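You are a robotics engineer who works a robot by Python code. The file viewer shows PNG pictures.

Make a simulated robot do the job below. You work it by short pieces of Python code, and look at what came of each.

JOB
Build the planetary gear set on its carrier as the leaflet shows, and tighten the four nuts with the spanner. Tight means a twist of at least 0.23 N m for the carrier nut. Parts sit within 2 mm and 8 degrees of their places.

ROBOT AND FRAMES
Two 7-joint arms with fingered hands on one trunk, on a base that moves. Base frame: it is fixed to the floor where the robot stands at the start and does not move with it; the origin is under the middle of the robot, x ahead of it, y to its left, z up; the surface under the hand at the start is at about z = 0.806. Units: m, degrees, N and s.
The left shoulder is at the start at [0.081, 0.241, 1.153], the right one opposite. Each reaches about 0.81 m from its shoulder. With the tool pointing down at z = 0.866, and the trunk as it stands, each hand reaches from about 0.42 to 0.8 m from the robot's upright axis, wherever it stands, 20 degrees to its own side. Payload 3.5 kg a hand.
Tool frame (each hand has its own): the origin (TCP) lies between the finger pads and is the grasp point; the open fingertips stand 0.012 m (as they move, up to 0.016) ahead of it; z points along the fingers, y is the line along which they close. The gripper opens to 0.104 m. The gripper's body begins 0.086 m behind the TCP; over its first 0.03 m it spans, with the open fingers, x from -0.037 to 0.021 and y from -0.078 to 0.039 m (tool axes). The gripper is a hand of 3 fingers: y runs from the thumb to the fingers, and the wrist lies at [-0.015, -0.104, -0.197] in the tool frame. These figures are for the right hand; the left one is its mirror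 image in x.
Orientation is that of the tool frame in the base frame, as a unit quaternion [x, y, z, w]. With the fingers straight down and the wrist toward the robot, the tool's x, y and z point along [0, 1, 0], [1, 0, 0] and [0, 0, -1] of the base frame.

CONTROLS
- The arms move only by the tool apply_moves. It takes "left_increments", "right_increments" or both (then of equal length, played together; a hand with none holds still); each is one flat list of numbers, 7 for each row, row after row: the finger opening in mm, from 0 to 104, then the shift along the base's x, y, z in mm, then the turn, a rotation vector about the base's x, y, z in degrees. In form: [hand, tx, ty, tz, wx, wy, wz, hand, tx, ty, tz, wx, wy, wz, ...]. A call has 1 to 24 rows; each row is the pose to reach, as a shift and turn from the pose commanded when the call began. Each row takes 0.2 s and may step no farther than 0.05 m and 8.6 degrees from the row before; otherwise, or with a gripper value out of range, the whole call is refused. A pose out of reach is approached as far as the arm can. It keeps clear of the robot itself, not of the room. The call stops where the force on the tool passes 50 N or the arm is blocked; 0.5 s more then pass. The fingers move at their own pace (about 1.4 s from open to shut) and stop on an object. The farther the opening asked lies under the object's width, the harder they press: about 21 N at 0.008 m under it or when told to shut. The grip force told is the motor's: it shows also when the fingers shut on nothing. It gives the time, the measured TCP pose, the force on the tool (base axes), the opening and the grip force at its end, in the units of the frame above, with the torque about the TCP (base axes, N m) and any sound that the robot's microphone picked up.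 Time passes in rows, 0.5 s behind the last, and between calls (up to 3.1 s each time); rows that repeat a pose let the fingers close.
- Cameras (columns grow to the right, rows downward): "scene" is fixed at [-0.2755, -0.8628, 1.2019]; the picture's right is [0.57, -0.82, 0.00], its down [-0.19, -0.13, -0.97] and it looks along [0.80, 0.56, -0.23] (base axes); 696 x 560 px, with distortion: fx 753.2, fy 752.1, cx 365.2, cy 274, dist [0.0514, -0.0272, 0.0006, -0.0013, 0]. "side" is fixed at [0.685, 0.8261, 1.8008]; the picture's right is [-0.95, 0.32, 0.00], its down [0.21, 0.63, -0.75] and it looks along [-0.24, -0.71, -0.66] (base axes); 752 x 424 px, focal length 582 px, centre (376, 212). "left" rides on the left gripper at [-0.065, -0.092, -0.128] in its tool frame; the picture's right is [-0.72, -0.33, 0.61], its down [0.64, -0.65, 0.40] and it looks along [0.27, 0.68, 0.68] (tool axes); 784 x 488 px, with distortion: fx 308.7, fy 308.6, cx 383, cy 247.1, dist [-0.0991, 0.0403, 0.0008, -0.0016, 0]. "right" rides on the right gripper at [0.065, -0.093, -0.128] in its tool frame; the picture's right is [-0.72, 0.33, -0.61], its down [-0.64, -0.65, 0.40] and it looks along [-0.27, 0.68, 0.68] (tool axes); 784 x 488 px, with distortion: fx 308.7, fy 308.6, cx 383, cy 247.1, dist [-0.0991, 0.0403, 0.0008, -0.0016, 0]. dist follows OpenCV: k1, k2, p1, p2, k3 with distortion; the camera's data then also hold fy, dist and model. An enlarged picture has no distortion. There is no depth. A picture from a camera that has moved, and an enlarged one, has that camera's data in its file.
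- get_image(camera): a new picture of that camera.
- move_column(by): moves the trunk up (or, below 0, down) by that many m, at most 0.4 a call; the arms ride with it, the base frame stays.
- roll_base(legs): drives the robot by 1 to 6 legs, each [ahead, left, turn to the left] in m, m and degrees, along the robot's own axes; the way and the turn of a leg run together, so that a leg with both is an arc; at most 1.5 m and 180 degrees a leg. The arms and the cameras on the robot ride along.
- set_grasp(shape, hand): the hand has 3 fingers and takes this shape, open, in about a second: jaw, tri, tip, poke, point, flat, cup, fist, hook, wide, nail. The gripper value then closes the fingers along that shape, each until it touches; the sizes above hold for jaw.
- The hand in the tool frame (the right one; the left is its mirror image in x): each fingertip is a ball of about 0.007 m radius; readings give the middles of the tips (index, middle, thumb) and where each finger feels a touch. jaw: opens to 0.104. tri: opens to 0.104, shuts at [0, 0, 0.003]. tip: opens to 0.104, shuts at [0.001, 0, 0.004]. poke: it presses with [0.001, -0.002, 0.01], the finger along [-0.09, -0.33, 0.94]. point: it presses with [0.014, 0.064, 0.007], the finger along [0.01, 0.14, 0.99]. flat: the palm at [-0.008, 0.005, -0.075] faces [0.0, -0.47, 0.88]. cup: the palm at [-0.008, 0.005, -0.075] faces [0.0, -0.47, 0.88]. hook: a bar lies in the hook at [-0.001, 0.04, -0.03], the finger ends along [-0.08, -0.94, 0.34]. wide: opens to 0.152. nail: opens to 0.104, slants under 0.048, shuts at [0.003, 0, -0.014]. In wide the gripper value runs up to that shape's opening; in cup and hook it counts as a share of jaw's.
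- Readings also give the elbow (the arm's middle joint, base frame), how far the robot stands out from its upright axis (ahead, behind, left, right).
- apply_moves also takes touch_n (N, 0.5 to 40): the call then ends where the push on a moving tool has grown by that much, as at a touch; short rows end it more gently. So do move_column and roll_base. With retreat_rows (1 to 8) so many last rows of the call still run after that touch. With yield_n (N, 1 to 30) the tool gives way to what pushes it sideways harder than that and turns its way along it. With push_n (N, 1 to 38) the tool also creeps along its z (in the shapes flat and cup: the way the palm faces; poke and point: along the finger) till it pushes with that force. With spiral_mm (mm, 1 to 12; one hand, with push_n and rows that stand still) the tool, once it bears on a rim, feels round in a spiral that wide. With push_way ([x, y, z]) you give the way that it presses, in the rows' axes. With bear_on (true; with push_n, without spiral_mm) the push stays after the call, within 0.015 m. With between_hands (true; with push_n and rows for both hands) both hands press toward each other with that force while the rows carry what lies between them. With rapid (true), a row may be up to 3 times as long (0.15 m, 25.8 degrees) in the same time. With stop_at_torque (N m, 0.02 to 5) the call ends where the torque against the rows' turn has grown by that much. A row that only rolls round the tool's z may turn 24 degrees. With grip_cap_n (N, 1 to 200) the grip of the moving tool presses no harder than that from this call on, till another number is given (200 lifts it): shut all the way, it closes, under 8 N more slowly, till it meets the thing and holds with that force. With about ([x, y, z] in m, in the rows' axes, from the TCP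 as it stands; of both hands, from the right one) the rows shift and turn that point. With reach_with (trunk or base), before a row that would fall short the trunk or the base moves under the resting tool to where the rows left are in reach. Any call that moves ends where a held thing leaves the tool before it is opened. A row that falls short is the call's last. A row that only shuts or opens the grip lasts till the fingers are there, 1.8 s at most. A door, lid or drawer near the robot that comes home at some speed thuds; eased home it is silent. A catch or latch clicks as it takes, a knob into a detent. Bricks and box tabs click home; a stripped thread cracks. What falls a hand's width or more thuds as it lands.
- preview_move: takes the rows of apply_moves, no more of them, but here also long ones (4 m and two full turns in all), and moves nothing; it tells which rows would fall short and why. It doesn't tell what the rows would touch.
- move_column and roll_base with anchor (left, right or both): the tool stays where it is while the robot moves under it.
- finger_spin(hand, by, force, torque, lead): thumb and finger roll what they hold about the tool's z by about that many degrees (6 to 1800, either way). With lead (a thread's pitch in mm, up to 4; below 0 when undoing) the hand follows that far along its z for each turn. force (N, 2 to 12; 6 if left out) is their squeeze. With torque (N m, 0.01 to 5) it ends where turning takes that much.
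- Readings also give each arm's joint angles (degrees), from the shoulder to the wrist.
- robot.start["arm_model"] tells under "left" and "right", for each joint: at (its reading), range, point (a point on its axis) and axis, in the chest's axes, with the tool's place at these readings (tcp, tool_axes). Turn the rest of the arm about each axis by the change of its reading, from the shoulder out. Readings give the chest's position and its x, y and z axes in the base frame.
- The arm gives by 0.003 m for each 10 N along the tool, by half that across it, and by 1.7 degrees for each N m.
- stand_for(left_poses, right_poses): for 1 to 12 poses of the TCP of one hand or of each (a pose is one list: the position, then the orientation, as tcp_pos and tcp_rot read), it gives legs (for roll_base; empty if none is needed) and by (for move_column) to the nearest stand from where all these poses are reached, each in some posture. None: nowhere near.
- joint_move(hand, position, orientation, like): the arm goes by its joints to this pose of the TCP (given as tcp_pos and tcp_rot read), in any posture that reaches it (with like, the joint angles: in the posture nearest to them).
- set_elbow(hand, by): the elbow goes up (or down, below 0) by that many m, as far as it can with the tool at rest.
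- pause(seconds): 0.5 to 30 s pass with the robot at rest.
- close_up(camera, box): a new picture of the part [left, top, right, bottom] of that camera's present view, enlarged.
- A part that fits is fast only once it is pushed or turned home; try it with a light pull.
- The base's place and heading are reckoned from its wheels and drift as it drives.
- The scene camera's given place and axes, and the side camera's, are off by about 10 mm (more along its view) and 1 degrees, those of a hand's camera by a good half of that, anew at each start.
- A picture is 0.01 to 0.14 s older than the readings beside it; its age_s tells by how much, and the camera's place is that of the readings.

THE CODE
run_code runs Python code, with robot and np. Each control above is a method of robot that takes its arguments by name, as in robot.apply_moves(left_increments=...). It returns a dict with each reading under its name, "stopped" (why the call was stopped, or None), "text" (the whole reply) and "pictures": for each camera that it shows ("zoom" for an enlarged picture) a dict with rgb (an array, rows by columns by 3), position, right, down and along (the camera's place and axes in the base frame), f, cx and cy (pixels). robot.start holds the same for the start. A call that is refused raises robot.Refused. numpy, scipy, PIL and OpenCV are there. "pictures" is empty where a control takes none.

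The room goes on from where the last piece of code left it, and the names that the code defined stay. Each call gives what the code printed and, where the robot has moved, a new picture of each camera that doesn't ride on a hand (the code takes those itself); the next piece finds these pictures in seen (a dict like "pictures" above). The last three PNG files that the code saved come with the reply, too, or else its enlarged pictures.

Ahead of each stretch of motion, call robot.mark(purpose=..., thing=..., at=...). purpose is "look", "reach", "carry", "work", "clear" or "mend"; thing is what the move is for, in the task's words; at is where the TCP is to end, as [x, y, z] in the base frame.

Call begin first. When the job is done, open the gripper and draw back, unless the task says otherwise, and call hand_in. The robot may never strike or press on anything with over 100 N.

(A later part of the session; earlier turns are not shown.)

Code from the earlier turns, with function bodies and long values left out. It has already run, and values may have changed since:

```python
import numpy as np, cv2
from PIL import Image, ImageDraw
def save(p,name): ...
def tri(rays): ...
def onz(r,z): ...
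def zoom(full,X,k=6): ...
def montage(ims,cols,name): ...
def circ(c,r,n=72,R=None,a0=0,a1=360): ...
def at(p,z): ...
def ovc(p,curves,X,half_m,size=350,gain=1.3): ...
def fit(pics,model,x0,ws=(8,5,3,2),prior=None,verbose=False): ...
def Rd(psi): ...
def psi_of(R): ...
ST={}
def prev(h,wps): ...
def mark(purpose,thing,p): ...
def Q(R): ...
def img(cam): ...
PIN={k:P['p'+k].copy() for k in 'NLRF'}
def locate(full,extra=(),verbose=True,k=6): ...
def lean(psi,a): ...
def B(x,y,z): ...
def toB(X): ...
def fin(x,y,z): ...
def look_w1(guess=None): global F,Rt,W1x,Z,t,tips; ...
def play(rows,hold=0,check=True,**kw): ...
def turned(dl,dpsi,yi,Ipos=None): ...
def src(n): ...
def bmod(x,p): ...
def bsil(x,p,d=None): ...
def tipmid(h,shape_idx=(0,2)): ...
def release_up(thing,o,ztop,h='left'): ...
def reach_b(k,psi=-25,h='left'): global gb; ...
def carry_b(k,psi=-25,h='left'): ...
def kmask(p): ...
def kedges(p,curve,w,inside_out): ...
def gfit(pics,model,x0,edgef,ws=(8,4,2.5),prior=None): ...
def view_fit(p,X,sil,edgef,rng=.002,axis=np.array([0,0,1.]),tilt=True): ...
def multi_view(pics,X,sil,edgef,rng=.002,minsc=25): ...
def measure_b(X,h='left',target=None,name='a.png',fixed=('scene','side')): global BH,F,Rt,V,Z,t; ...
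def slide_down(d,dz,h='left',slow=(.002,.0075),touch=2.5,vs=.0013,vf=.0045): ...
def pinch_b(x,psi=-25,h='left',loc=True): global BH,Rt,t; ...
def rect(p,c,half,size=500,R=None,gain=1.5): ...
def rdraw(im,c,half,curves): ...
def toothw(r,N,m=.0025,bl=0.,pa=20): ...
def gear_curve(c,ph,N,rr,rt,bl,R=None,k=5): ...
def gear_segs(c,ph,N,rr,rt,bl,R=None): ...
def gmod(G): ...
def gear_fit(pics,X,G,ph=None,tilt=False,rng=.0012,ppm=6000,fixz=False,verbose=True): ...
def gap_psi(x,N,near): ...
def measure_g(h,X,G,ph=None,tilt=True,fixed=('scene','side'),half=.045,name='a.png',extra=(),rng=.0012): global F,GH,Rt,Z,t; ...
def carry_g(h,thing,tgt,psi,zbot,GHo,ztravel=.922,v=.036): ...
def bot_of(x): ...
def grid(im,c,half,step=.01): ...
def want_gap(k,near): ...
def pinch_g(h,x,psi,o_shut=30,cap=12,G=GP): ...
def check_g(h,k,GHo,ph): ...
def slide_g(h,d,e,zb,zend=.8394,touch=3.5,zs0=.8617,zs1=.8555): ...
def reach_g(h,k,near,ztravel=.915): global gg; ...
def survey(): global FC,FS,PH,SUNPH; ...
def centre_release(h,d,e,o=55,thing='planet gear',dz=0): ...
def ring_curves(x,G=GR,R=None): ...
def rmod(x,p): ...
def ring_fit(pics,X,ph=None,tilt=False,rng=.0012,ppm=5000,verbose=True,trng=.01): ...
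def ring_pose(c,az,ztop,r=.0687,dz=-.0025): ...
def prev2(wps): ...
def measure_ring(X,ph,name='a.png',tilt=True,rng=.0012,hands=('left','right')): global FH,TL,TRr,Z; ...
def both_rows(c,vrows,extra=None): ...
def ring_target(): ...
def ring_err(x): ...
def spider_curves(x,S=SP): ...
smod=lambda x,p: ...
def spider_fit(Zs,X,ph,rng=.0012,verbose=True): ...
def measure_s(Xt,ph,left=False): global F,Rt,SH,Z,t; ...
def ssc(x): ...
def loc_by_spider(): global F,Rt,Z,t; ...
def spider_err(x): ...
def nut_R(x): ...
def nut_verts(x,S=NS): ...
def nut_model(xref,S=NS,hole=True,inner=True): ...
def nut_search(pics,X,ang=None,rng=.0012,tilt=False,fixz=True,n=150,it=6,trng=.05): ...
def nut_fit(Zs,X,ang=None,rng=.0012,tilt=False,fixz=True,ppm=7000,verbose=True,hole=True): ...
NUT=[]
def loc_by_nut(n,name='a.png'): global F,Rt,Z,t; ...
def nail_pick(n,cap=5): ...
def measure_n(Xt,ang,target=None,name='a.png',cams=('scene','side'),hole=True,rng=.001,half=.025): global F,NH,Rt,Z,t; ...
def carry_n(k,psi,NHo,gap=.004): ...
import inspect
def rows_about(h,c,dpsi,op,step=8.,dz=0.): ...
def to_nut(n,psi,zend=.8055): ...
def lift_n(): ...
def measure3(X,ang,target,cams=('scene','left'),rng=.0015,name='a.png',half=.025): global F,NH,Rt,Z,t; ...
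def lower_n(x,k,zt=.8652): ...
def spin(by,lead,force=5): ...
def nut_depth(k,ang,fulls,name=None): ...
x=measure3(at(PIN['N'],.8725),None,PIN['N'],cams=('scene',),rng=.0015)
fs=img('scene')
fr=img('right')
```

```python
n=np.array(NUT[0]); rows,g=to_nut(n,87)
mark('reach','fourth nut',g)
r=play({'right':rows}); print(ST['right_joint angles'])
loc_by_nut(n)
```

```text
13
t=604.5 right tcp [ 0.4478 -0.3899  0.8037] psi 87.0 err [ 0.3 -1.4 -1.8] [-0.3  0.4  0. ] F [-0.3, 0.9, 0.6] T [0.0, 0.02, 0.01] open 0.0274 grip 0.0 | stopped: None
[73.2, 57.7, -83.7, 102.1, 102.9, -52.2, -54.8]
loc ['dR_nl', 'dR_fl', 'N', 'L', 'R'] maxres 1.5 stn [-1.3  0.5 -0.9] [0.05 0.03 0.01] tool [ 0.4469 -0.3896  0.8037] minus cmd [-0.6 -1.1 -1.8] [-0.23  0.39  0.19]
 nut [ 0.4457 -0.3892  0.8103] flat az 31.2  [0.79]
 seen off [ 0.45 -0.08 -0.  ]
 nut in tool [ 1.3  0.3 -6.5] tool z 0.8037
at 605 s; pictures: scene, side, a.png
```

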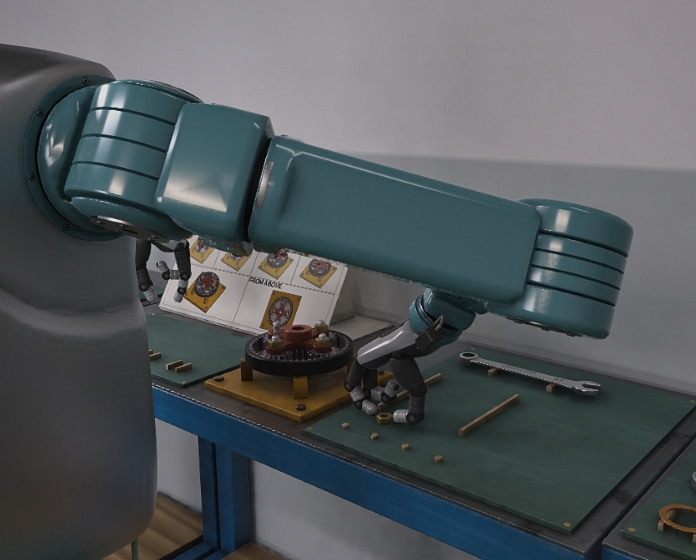

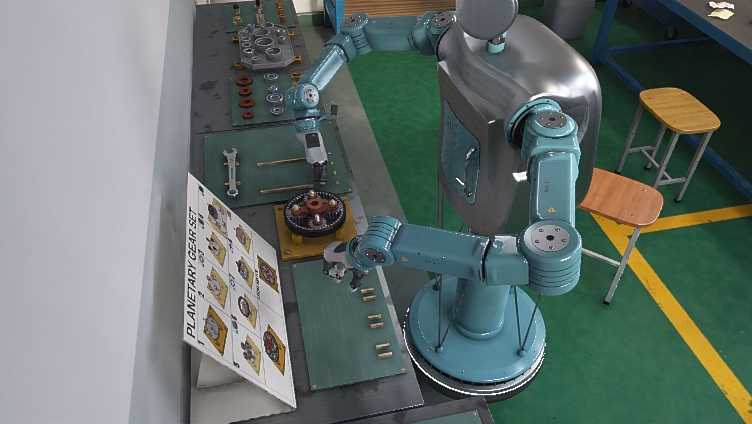

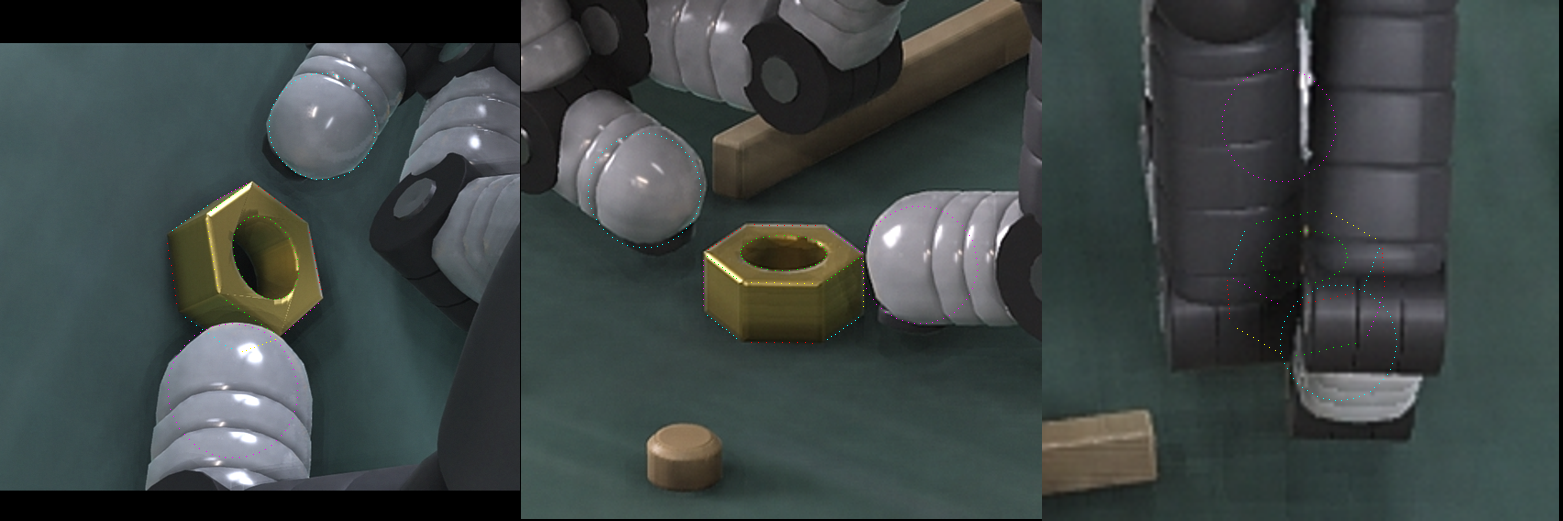

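```python
print(prev('right',[(at(PIN['L'],.898),16),(at(PIN['L'],.863),16)]))
r=nail_pick(n)
mark('carry','fourth nut',at(PIN['L'],.866))
r=lift_n()
x=measure_n(np.array([.002,-.001,-.0105]),n[3]*1000,cams=('scene',),name='b.png')
tl=np.hypot(*np.degrees(x[4:]*10))
if .012<ST['right_opening']<.0165 and tl<6:
    r=carry_n('L',16,np.array([.0025,-.0013,-.011]))
    x=measure3(np.array([.0025,-.0013,-.011]),x[3]*1000-71,PIN['L'],cams=('scene','side','left'))
```

```text
{'stopped': None, 'text': 'every row is in reach\nright fingertips at the last pose, as now bent (base frame): [[0.524, -0.159, 0.879], [0.503, -0.176, 0.912], [0.484, -0.171, 0.88]]', 'every row is in reach': '', 'right fingertips at the last pose, as now bent (base frame)': [[0.524, -0.159, 0.879], [0.503, -0.176, 0.912], [0.484, -0.171, 0.88]], 'pictures': {}}
corr [ 1.   1.1 -2.7]
t=605.8 right tcp [ 0.449  -0.3879  0.7987] psi 87.0 err [ 1.5  0.6 -2.3] [-0.1  0.3  0. ] F [1.2, 0.2, 3.4] T [0.08, 0.02, -0.03] open 0.0274 grip 0.0 | stopped: None
[[0.0017, 0.0213, -0.0136], [-0.0086, -0.0039, -0.0462], [0.0024, -0.0209, -0.0149]] [[0.0057, 0.0156, -0.0063], None, None] [0.52, 0.03, 2.2]
t=607.3 right tcp [ 0.4485 -0.3877  0.7989] psi 87.1 err [-0.5  0.2  0.2] [-0.1  0.   0.1] F [-0.2, -1.3, 3.5] T [0.09, 0.02, 0.02] open 0.0134 grip 4.7 | stopped: None
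[[0.0031, 0.013, -0.0145], [-0.0086, -0.0048, -0.0517], [0.0024, -0.016, -0.0145]] [[0.0031, 0.0116, -0.0103], None, [0.0035, -0.0093, -0.0147]]
t=608.3 right tcp [ 0.4488 -0.3875  0.8126] psi 87.0 err [ 0.3  0.2 -2.3] [-0.  -0.1 -0.1] F [-0.1, 0.2, 0.5] T [0.01, 0.03, 0.0] open 0.0129 grip 5.0 | stopped: None
[[0.0035, 0.0127, -0.0145], [-0.0075, -0.0031, -0.0567], [0.0024, -0.016, -0.0145]] [[0.0031, 0.0081, -0.0141], None, [0.003, -0.0097, -0.0151]]
loc ['dR_nl', 'dR_fl', 'N', 'L'] maxres 0.2 stn [-1.9 -0.1 -1.1] [-0.01  0.02  0.09] tool [ 0.448  -0.3884  0.8132] minus cmd [-0.5 -0.7 -1.7] [-0.03 -0.01  0.02]
 nut [ 0.4454 -0.3886  0.8238] flat az 30.1 ('tilt', array([-3. , -1.6])) [0.74, 0.65]
 in tool [  2.6  -0.3 -10.6] flat minus psi 2.9
18
t=612.3 right tcp [ 0.5059 -0.1681  0.8803] psi 16.1 err [1.1 0.8 1.6] [-0.2 -0.   0.1] F [0.4, -0.4, -1.1] T [0.01, -0.01, -0.02] open 0.0128 grip 5.3 | stopped: None
[[0.0035, 0.0127, -0.0145], [-0.0075, -0.0031, -0.0567], [0.0024, -0.016, -0.0145]] [[0.0034, 0.0082, -0.0147], None, [0.003, -0.0086, -0.015]] [84.5, 16.9, -87.0, 105.1, 40.0, -80.9, 73.6]
loc ['dL_nr', 'dL_fr', 'N', 'R'] maxres 2.6 stn [-1.3 -0.2 -1.5] [ 0.1  -0.07  0.02] tool [ 0.5047 -0.1681  0.8787] minus cmd [-0.1  0.7 -0. ] [ 0.07 -0.07  0.26]
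 nut [ 0.5027 -0.1654  0.8902] flat az 19.6 ('tilt', array([-1.7,  1.8])) [0.66, 0.43, 0.78, 0.71]
 in tool [  3.2  -1.1 -11.5] flat minus psi 3.3
 stud minus bottom [ 0.25 -1.33 -4.46]
at 612 s; pictures: scene, side, b.png
```

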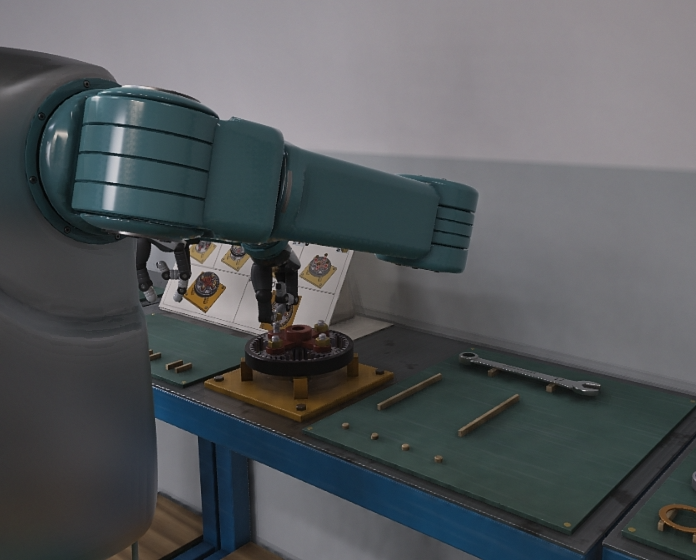

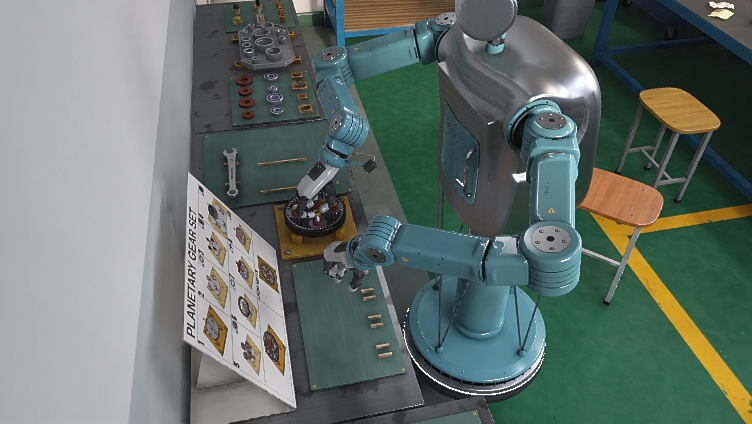

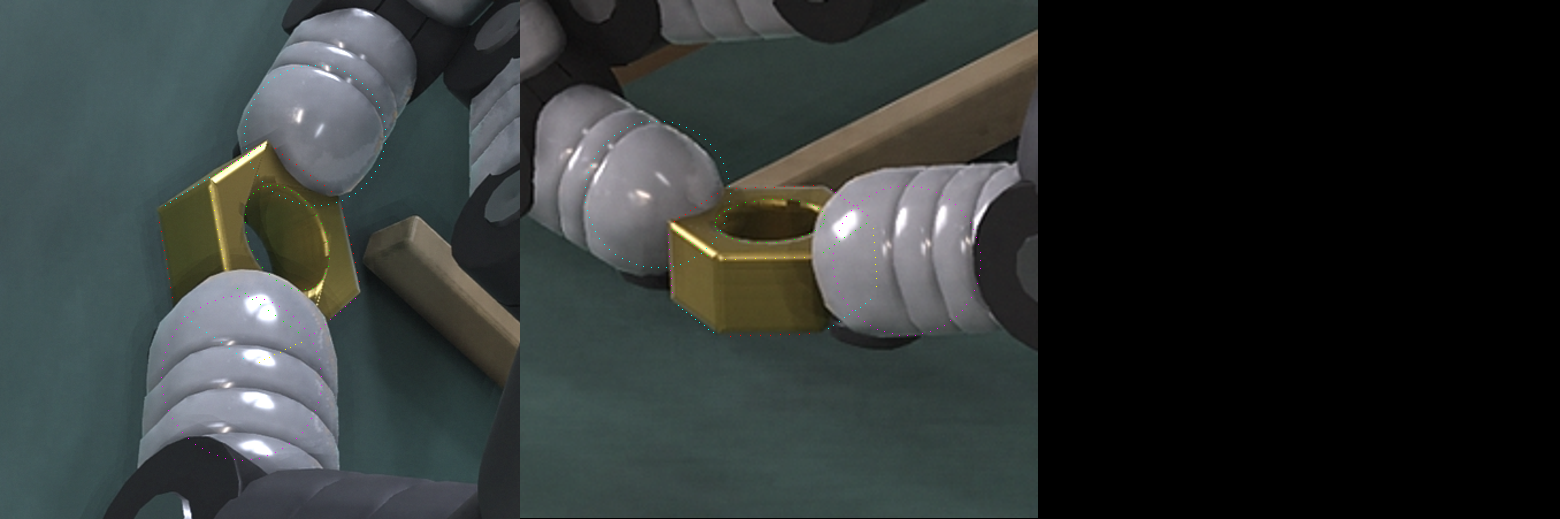

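```python
r=lower_n(x,'L',zt=.8650)
x=measure3(NH,19.6,PIN['L'],cams=('side','left'),rng=.001)
```

```text
t=614.3 right tcp [ 0.5061 -0.1703  0.8662] psi 16.3 err [ 1.1 -0.8  1.2] [-0.1 -0.2  0.3] F [-1.6, 1.3, 0.7] T [-0.03, -0.06, -0.02] open 0.0128 grip 4.2 | stopped: None
[[0.0035, 0.0127, -0.0145], [-0.0075, -0.0031, -0.0567], [0.0024, -0.016, -0.0145]] [[0.002, 0.0076, -0.0112], None, [0.0037, -0.0096, -0.0145]]
loc ['dL_nr', 'dL_fr', 'N', 'L', 'R'] maxres 2.8 stn [-1.2 -0.1 -1.2] [ 0.14 -0.13 -0.04] tool [ 0.5052 -0.1703  0.865 ] minus cmd [ 0.3 -0.8 -0. ] [ 0.11 -0.07  0.41]
 nut [ 0.5028 -0.1667  0.8762] flat az 19.5 ('tilt', array([-1. , -0.5])) [0.57, 0.77, 0.68]
 in tool [  4.1  -1.4 -11.2] flat minus psi 3.1
 stud minus bottom [ 0.03 -0.02  9.51]
at 614 s; pictures: scene, side, a.png
```

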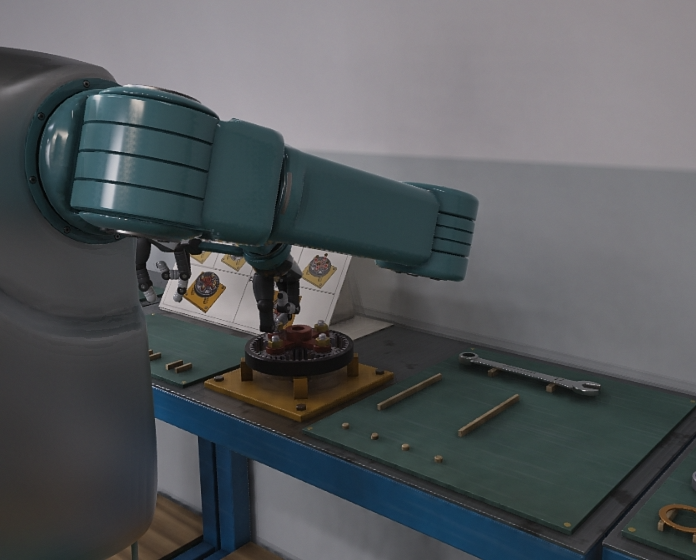

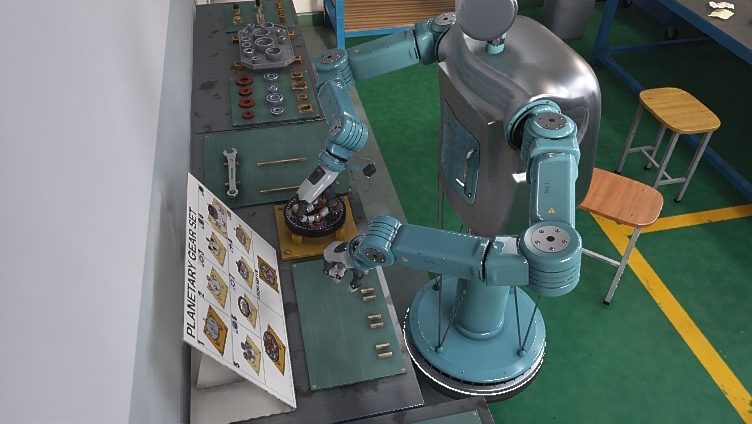

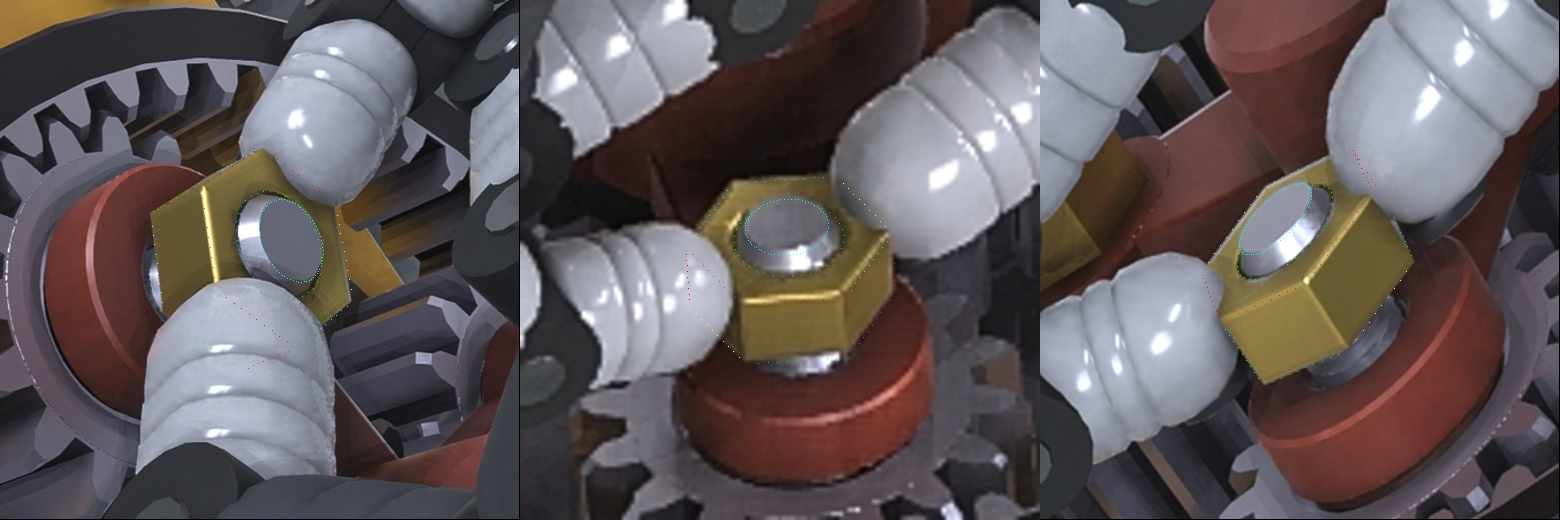

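```python
mark('work','fourth nut, run it on',at(PIN['L'],.863))
r=spin(700,1.1)
x=measure3(at(PIN['L'],.8725),None,PIN['L'],cams=('side','left'),rng=.0015)
fd=img('side'); fr=img('right'); locate(fr,verbose=False); fl=img('left'); locate(fl,verbose=False)
ims=nut_depth('L',x[3]*1000%60,[fd,fl,fr])
```

```text
5, 0.9849]] fingers rolled: 698.0 strokes: 20
t=654.2 right tcp [ 0.5062 -0.1708  0.8634] psi 16.3 err [0. 0. 0.] [0. 0. 0.] F [0.5, -0.1, -0.3] T [-0.02, 0.01, 0.0] open 0.0198 grip 0.1 | stopped: None
loc ['dL_nr', 'dL_fr', 'N', 'L', 'R'] maxres 2.8 stn [-0.3 -0.5 -1.9] [ 0.17 -0.12 -0.03] tool [ 0.5054 -0.1707  0.8631] minus cmd [-0.8  0.1 -0.3] [0.18 0.07 0.07]
 nut [ 0.5027 -0.1666  0.872 ] flat az 36.3 ('tilt', array([-0.1, -0.7])) [0.61, 0.68, 0.78]
 in tool [ 4.7 -1.5 -8.9] flat minus psi 20.0
 stud minus bottom [ 0.13 -0.16 13.74]
L [(np.float64(10.04), np.float64(37.8), 0.79), (np.float64(9.97), np.float64(35.9), 0.89), (np.float64(10.14), np.float64(35.8), 0.67)]
at 654 s; pictures: scene, side, a.png
```

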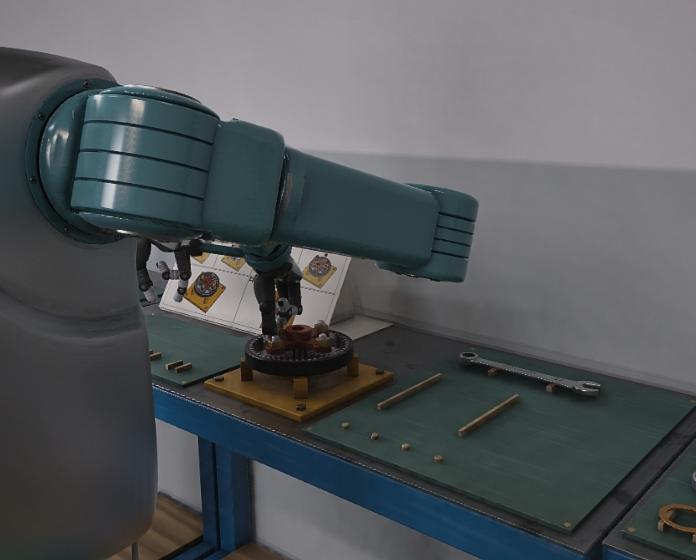

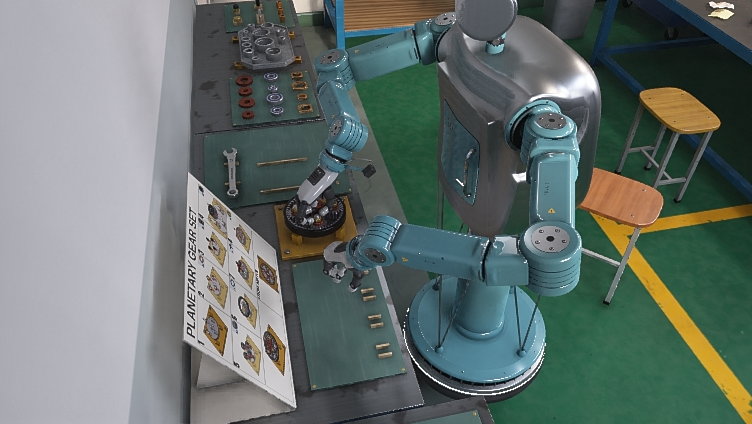

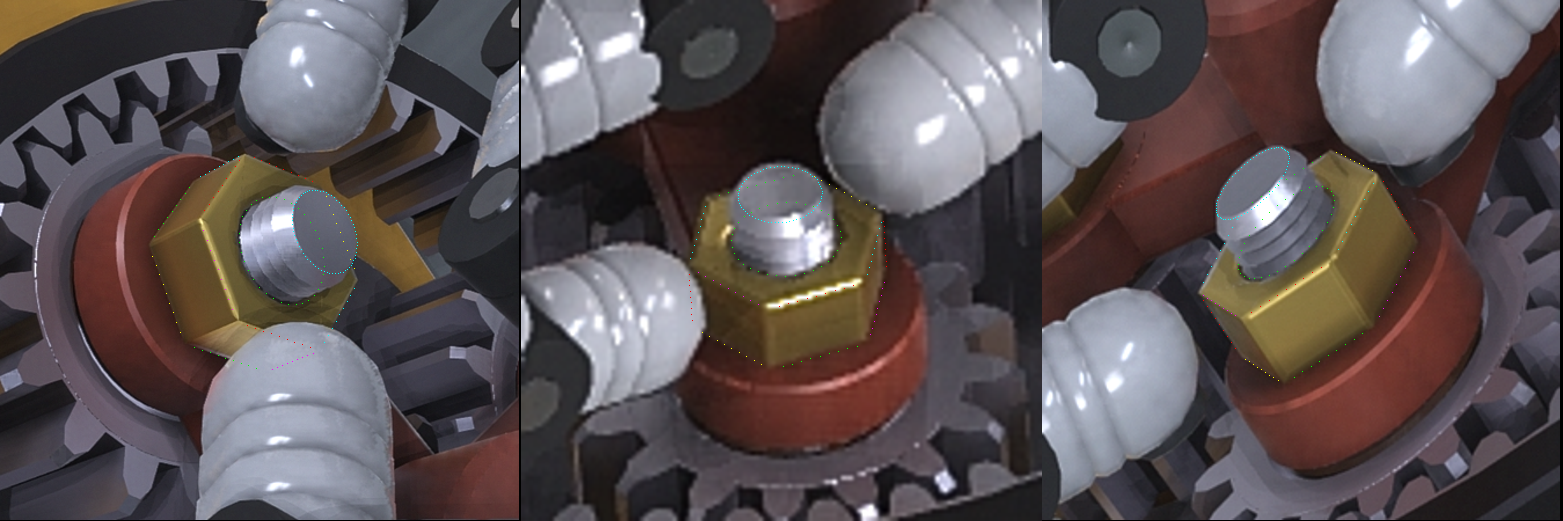

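```python
NUTAZ={'R':32.5,'F':28.0,'N':42.5,'L':36.2}
fs=img('scene'); fd=img('side'); fl=img('left'); locate(fl)
ims=[]
for X in ([.68,-.385,.817],[.672,-.48,.817],[.665,-.575,.817]):
    for f in (fs,fd):
        z=zoom(f,np.array(X),6); ims.append(ovc(z,[],np.array(X),.045,size=600,gain=1.4))
montage([ims[i] for i in (0,2,4,1,3,5)],3,'a.png')
save(fl,'b.png')
```

```text
loc ['dL_nr', 'dL_fr', 'L'] maxres 1.2 stn [-0.8 -1.  -1.3] [0.05 0.08 0.08] tool [0.4985 0.0605 0.8904] minus cmd [-0. -0. -0.] [0.16 0.21 0.33]
at 654 s; pictures: a.png, b.png
```

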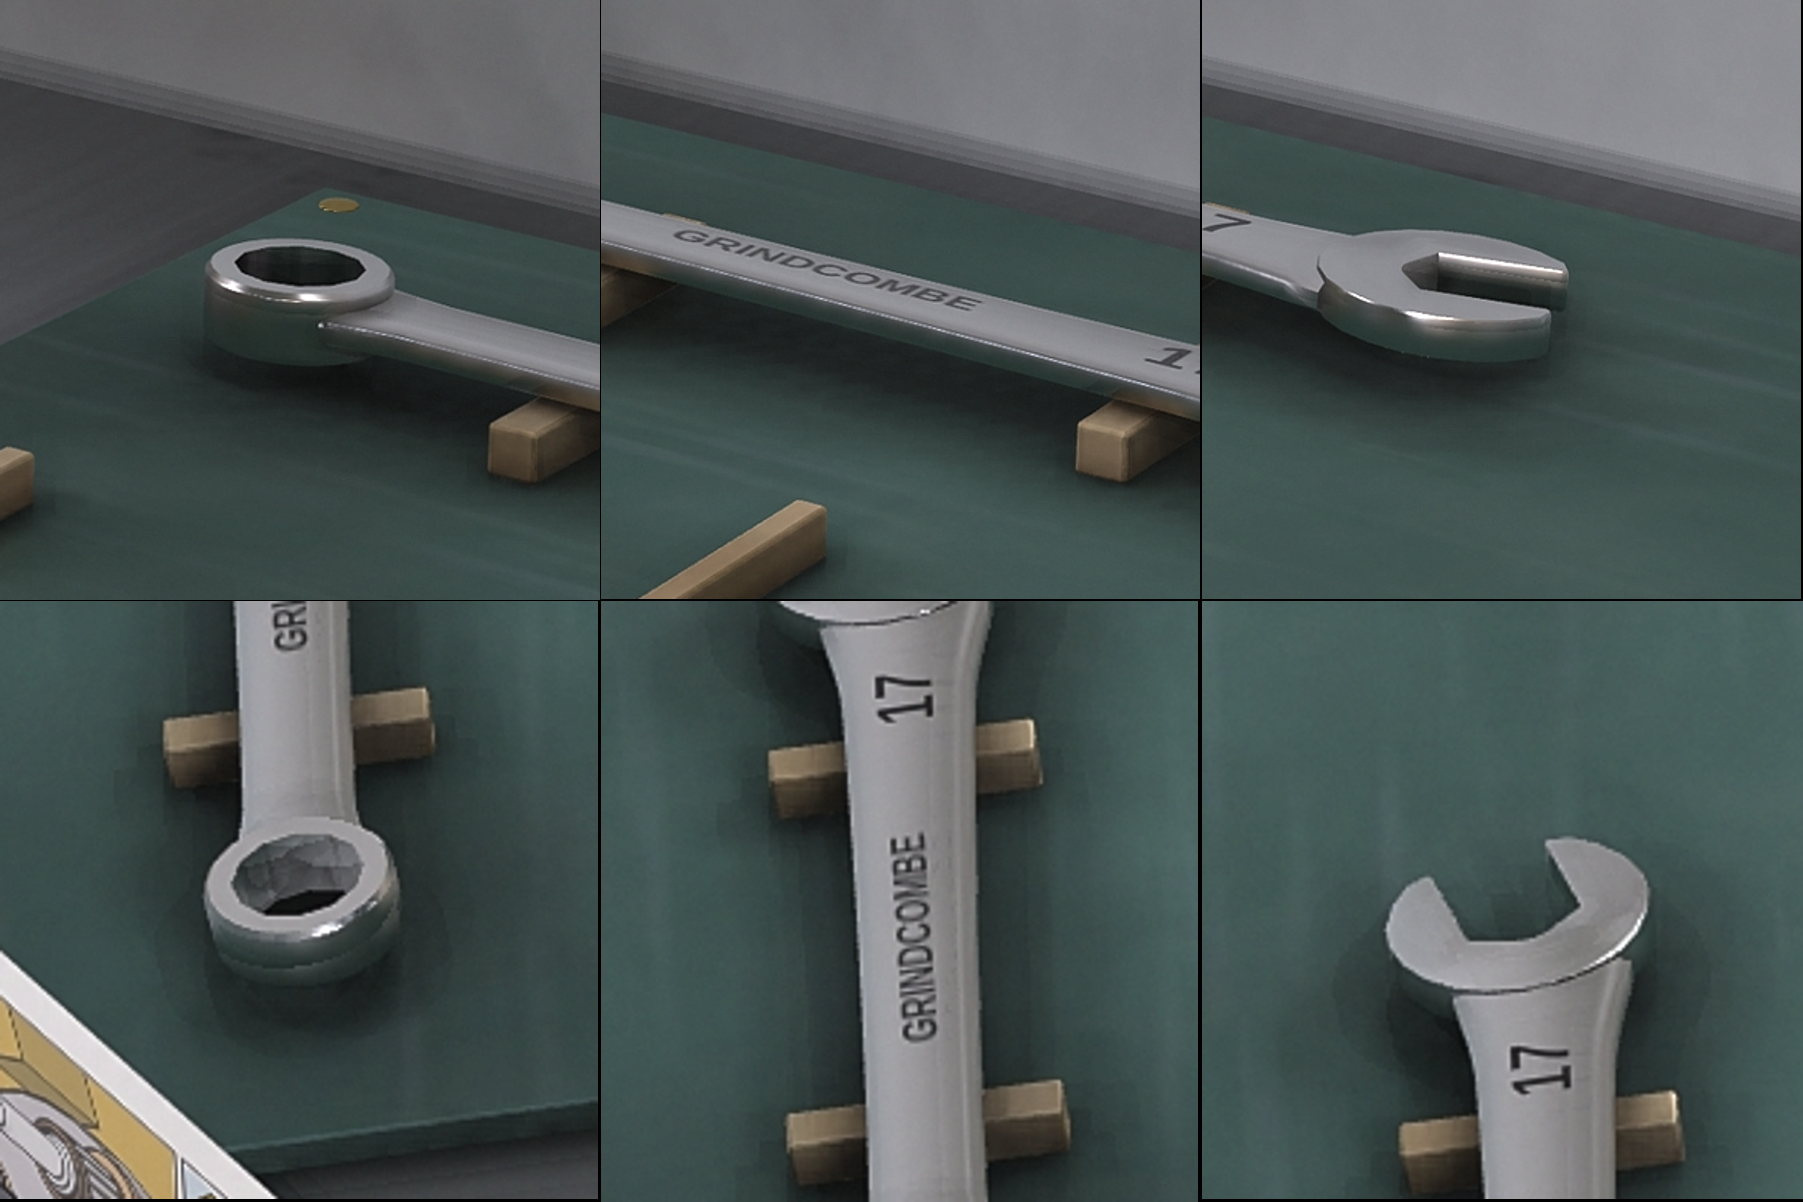

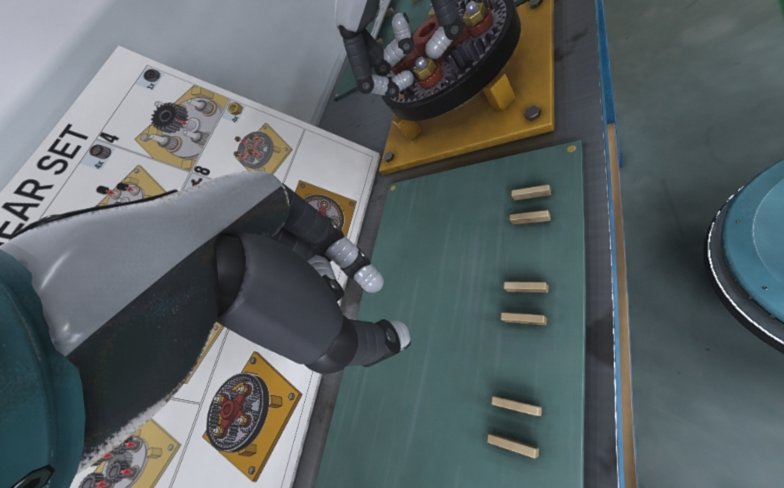

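```python
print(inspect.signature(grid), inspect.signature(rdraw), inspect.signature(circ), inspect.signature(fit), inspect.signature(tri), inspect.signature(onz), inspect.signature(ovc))
def rgrid(p,c,half,size=600,step=.005,gain=1.5):
    im=rect(p,c,half,size,gain=gain); d=ImageDraw.Draw(im); c=np.array(c)
    for v in np.arange(np.ceil((c[0]-half)/step)*step,c[0]+half,step):
        r_=(c[0]+half-v)/(2*half)*size; d.line([(0,r_),(8,r_)],fill=(255,255,0)); d.text((10,r_-5),'%.0f'%(v*1000),fill=(255,255,0))
        for w in np.arange(np.ceil((c[1]-half)/step)*step,c[1]+half,step):
            q=(c[1]+half-w)/(2*half)*size; d.ellipse([q-1,r_-1,q+1,r_+1],fill=(255,0,0))
    for w in np.arange(np.ceil((c[1]-half)/step)*step,c[1]+half,step):
        q=(c[1]+half-w)/(2*half)*size; d.text((q-12,2),'%.0f'%(w*1000),fill=(255,255,0))
    return im
from PIL import ImageDraw
ims=[]
for f in (fs,fd):
    for X in ([.68,-.385,.8225],[.672,-.48,.8195],[.662,-.575,.8205]):
        z=zoom(f,np.array(X),6); ims.append(rgrid(z,X,.03))
montage(ims,3,'a.png')
```

```text
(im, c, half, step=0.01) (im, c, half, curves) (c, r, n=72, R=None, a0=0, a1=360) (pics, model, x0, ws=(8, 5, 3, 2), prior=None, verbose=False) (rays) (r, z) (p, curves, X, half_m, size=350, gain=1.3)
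at 654 s; pictures: a.png
```

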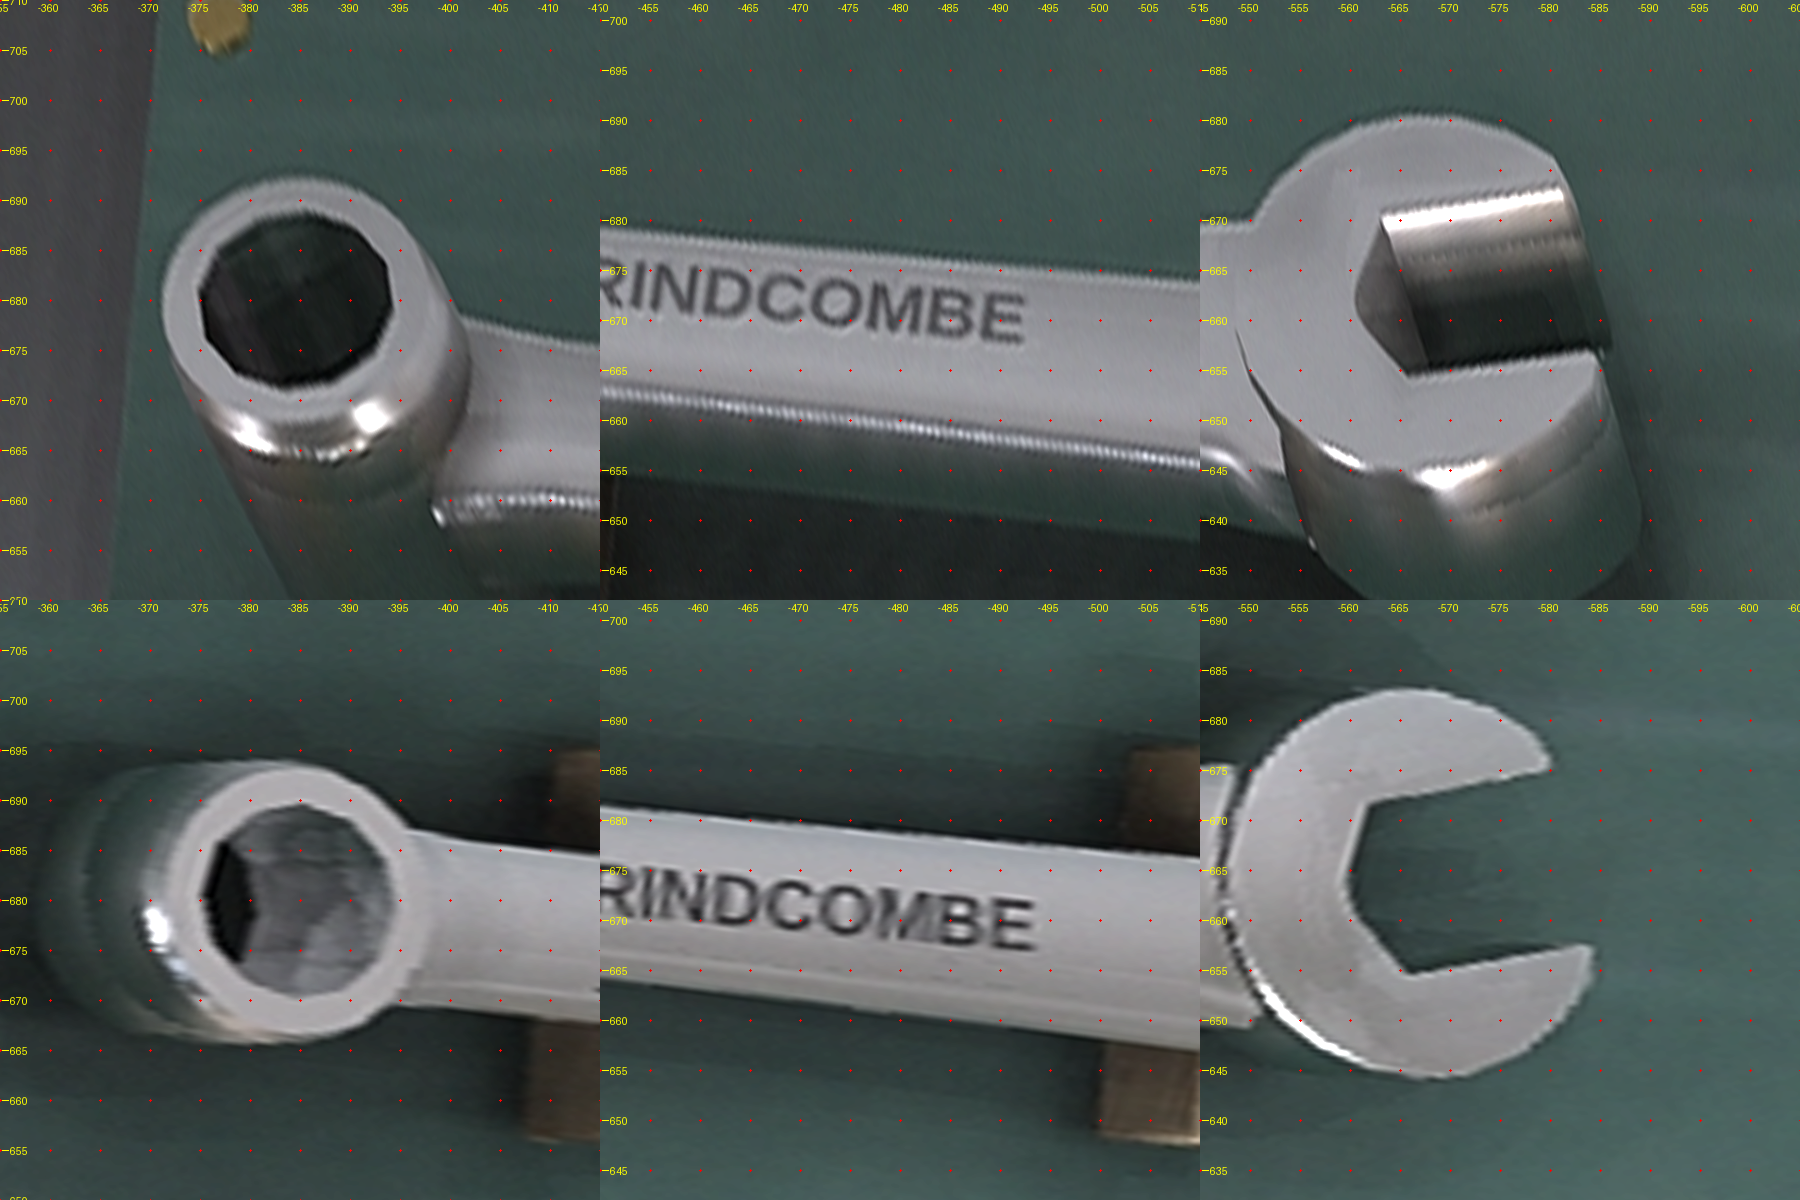

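```python
am=robot.start['arm_model']; print(am['right'])
print(ST['chest position'],ST['chest axes'],ST['right_joint angles'], ST.get('trunk travel left (down, up)'))
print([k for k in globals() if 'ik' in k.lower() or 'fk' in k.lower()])
```

```text
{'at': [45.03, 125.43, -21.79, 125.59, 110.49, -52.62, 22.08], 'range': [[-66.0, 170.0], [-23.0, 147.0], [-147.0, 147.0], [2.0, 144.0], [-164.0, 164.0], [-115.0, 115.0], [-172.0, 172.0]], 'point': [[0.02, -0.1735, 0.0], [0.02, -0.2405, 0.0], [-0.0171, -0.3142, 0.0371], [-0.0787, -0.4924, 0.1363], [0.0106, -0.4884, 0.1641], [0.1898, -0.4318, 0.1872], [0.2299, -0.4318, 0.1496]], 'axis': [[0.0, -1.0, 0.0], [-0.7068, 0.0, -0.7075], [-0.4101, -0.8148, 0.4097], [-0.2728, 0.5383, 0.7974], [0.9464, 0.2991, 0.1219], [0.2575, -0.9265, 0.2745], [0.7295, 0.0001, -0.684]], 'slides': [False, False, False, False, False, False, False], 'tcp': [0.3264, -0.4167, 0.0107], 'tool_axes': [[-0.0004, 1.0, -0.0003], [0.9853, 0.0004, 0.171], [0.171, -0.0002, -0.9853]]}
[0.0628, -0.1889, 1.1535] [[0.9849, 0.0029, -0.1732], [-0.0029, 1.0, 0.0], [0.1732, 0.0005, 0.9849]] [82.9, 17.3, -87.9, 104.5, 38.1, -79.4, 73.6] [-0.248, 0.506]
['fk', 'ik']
at 654 s; pictures: none, as the robot has not moved
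```

```python
from scipy.optimize import least_squares
from scipy.spatial.transform import Rotation as Rot
A=robot.start['arm_model']['right']; AT=np.array(A['at']); RG=np.array(A['range']); PT=np.array(A['point']); AX=np.array(A['axis']); AX/=np.linalg.norm(AX,axis=1)[:,None]
def fk2(q,cp,cR):
    p=np.array(A['tcp']); R=np.array(A['tool_axes']).T; pts=PT.copy()
    for i in range(6,-1,-1):
        Q=Rot.from_rotvec(AX[i]*np.radians(q[i]-AT[i])).as_matrix(); p=PT[i]+Q@(p-PT[i]); R=Q@R; pts[i+1:]=PT[i]+(pts[i+1:]-PT[i])@Q.T
    return cp+cR@p,cR@R,cp+pts@cR.T
cp=np.array(ST['chest position']); cR=np.array(ST['chest axes']).T
q0=np.array(ST['right_joint angles']); p,R,pts=fk2(q0,cp,cR); print(p,psi_of(R),pts[3])
def ik2(p,psi,q0,cp=cp,cR=cR,m=3,wq=2e-5):
    Rt_=Rd(psi)
    def f(q):
        pp,RR,_=fk2(q,cp,cR); return np.r_[pp-p,.2*Rot.from_matrix(RR@Rt_.T).as_rotvec(),wq*(q-q0)]
    s=least_squares(f,np.clip(q0,RG[:,0]+m+.1,RG[:,1]-m-.1),bounds=(RG[:,0]+m,RG[:,1]-m),xtol=1e-6,ftol=1e-6,max_nfev=60); return s.x,np.linalg.norm(s.fun[:6])
u=lambda a:np.array([np.cos(np.radians(a)),np.sin(np.radians(a)),0])
def sweep(k,ths,off=-90,q=q0,dz=0,s=.09):
    for th in ths:
        p=at(PIN[k],.876)+s*u(th); q,e=ik2(p,th+off,q,cp=cp+[0,0,dz]); el=fk2(q,cp+[0,0,dz],cR)[2]
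        print(k,th,'psi',th+off,p[:2].round(3),'e %.1f'%(e*1000),q.round(0),'elbow',el[3].round(2),'wrist',el[5].round(2))
    return q
q=sweep('R',[150,170,190,210,230,250,270,290,310])
q=sweep('F',[240,260,280,300,320],q=ik2(at(PIN['F'],.876)+.09*u(240),150,sweep('R',[170,200,230]))[0])
q=sweep('F',[100,80,60]); q=sweep('N',[120,100,80,60]); q=sweep('N',[140,160,180]); q=sweep('L',[110,80,55]); q=sweep('L',[130,150,170,190])
```

```text
[ 0.506  -0.1705  0.8641] 16.31044349847911 [ 0.3671 -0.4908  1.064 ]
R 150 psi 60 [ 0.417 -0.211] e 0.0 [ 86.  37. -90. 123.  57. -56.  33.] elbow [ 0.33 -0.59  1.09] wrist [ 0.38 -0.31  1.07]
R 170 psi 80 [ 0.406 -0.241] e 0.0 [ 85.  43. -89. 120.  78. -51.  -3.] elbow [ 0.32 -0.61  1.09] wrist [ 0.4  -0.35  1.07]
R 190 psi 100 [ 0.406 -0.272] e 0.0 [ 82.  45. -83. 113.  98. -59. -38.] elbow [ 0.31 -0.62  1.08] wrist [ 0.44 -0.37  1.07]
R 210 psi 120 [ 0.417 -0.301] e 0.0 [ 82.  42. -80. 102. 110. -73. -66.] elbow [ 0.32 -0.61  1.08] wrist [ 0.48 -0.38  1.07]
R 230 psi 140 [ 0.437 -0.325] e 0.0 [ 84.  36. -80.  89. 114. -88. -88.] elbow [ 0.33 -0.58  1.08] wrist [ 0.53 -0.38  1.07]
R 250 psi 160 [ 0.464 -0.341] e 0.0 [  86.   28.  -82.   75.  113. -102. -110.] elbow [ 0.36 -0.55  1.09] wrist [ 0.57 -0.36  1.07]
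R 270 psi 180 [ 0.495 -0.346] e 0.0 [  90.   18.  -87.   60.  108. -112. -134.] elbow [ 0.37 -0.5   1.1 ] wrist [ 0.6  -0.33  1.07]
R 290 psi 200 [ 0.526 -0.341] e 0.0 [  98.    6. -107.   45.  112. -112. -162.] elbow [ 0.39 -0.43  1.13] wrist [ 0.62 -0.29  1.07]
R 310 psi 220 [ 0.553 -0.325] e 25.4 [  97.    6. -102.   53.   98. -112. -169.] elbow [ 0.39 -0.43  1.13] wrist [ 0.59 -0.25  1.08]
R 170 psi 80 [ 0.406 -0.241] e 0.0 [ 78.  42. -80. 120.  76. -57.  -4.] elbow [ 0.31 -0.61  1.06] wrist [ 0.4  -0.35  1.07]
R 200 psi 110 [ 0.41  -0.287] e 0.0 [ 76.  43. -73. 108. 101. -70. -52.] elbow [ 0.31 -0.61  1.06] wrist [ 0.46 -0.38  1.07]
R 230 psi 140 [ 0.437 -0.325] e 0.0 [ 79.  35. -73.  89. 110. -92. -87.] elbow [ 0.33 -0.58  1.06] wrist [ 0.53 -0.38  1.07]
F 240 psi 150 [ 0.499 -0.293] e 0.0 [  84.   18.  -75.   61.  108. -102. -104.] elbow [ 0.37 -0.5   1.08] wrist [ 0.6  -0.33  1.07]
F 260 psi 170 [ 0.528 -0.304] e 0.0 [  91.    5.  -86.   37.  107. -112. -135.] elbow [ 0.38 -0.43  1.1 ] wrist [ 0.63 -0.31  1.07]
F 280 psi 190 [ 0.559 -0.304] e 13.6 [  97.  -11. -134.   13.  138. -112. -169.] elbow [ 0.37 -0.35  1.12] wrist [ 0.64 -0.28  1.08]
F 300 psi 210 [ 0.589 -0.293] e 40.3 [  95.   -3.  -96.   34.   94. -112. -169.] elbow [ 0.38 -0.38  1.12] wrist [ 0.62 -0.24  1.09]
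F 320 psi 230 [ 0.613 -0.273] e 74.5 [  98.   -1. -101.   51.   90. -106. -169.] elbow [ 0.38 -0.4   1.13] wrist [ 0.58 -0.2   1.09]
F 100 psi 10 [ 0.528 -0.127] e 0.0 [ 84.   7. -86.  92.  39. -83.  77.] elbow [ 0.38 -0.43  1.07] wrist [ 0.43 -0.16  1.07]
F 80 psi -10 [ 0.559 -0.127] e 0.0 [ 85.  -2. -85.  78.  37. -91.  88.] elbow [ 0.37 -0.39  1.07] wrist [ 0.45 -0.12  1.07]
F 60 psi -30 [ 0.589 -0.138] e 0.0 [ 85. -10. -83.  60.  36. -96.  97.] elbow [ 0.37 -0.35  1.08] wrist [ 0.49 -0.1   1.07]
N 120 psi 30 [ 0.409 -0.13 ] e 0.0 [ 83.  14. -90. 119.  38. -84.  75.] elbow [ 0.37 -0.47  1.06] wrist [ 0.33 -0.19  1.07]
N 100 psi 10 [ 0.438 -0.119] e 0.0 [ 82.   6. -89. 109.  35. -96.  89.] elbow [ 0.37 -0.43  1.06] wrist [ 0.34 -0.15  1.07]
N 80 psi -10 [ 0.47  -0.119] e 0.0 [  81.   -1.  -86.   97.   35. -105.   99.] elbow [ 0.37 -0.39  1.05] wrist [ 0.36 -0.12  1.07]
N 60 psi -30 [ 0.499 -0.13 ] e 0.0 [  80.   -6.  -83.   84.   34. -112.  109.] elbow [ 0.36 -0.37  1.05] wrist [ 0.4  -0.09  1.07]
N 140 psi 50 [ 0.385 -0.15 ] e 0.0 [ 85.  22. -92. 125.  43. -70.  57.] elbow [ 0.36 -0.52  1.07] wrist [ 0.33 -0.24  1.07]
N 160 psi 70 [ 0.369 -0.177] e 0.0 [ 87.  31. -93. 126.  57. -56.  32.] elbow [ 0.35 -0.56  1.09] wrist [ 0.35 -0.28  1.07]
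N 180 psi 90 [ 0.364 -0.208] e 0.0 [ 87.  37. -92. 123.  79. -51.  -4.] elbow [ 0.33 -0.59  1.09] wrist [ 0.38 -0.31  1.07]
L 110 psi 20 [ 0.472 -0.082] e 0.0 [ 84.   2. -88.  97.  38. -83.  76.] elbow [ 0.37 -0.41  1.07] wrist [ 0.38 -0.13  1.07]
L 80 psi -10 [ 0.518 -0.078] e 0.0 [ 83. -10. -86.  77.  36. -96.  93.] elbow [ 0.36 -0.35  1.07] wrist [ 0.41 -0.07  1.07]
L 55 psi -35 [ 0.554 -0.093] e 0.0 [  84.  -19.  -83.   54.   35. -101.  103.] elbow [ 0.35 -0.3   1.08] wrist [ 0.46 -0.05  1.07]
L 130 psi 40 [ 0.445 -0.098] e 0.0 [ 85.  11. -89. 107.  43. -72.  60.] elbow [ 0.37 -0.46  1.07] wrist [ 0.37 -0.18  1.07]
L 150 psi 60 [ 0.425 -0.122] e 0.0 [ 86.  19. -90. 111.  54. -60.  38.] elbow [ 0.37 -0.5   1.08] wrist [ 0.39 -0.22  1.07]
L 170 psi 80 [ 0.414 -0.151] e 0.0 [ 86.  25. -89. 110.  72. -53.   7.] elbow [ 0.36 -0.53  1.08] wrist [ 0.41 -0.26  1.07]
L 190 psi 100 [ 0.414 -0.182] e 0.0 [ 83.  28. -84. 105.  92. -59. -29.] elbow [ 0.35 -0.55  1.07] wrist [ 0.45 -0.28  1.07]
at 654 s; pictures: none, as the robot has not moved
```

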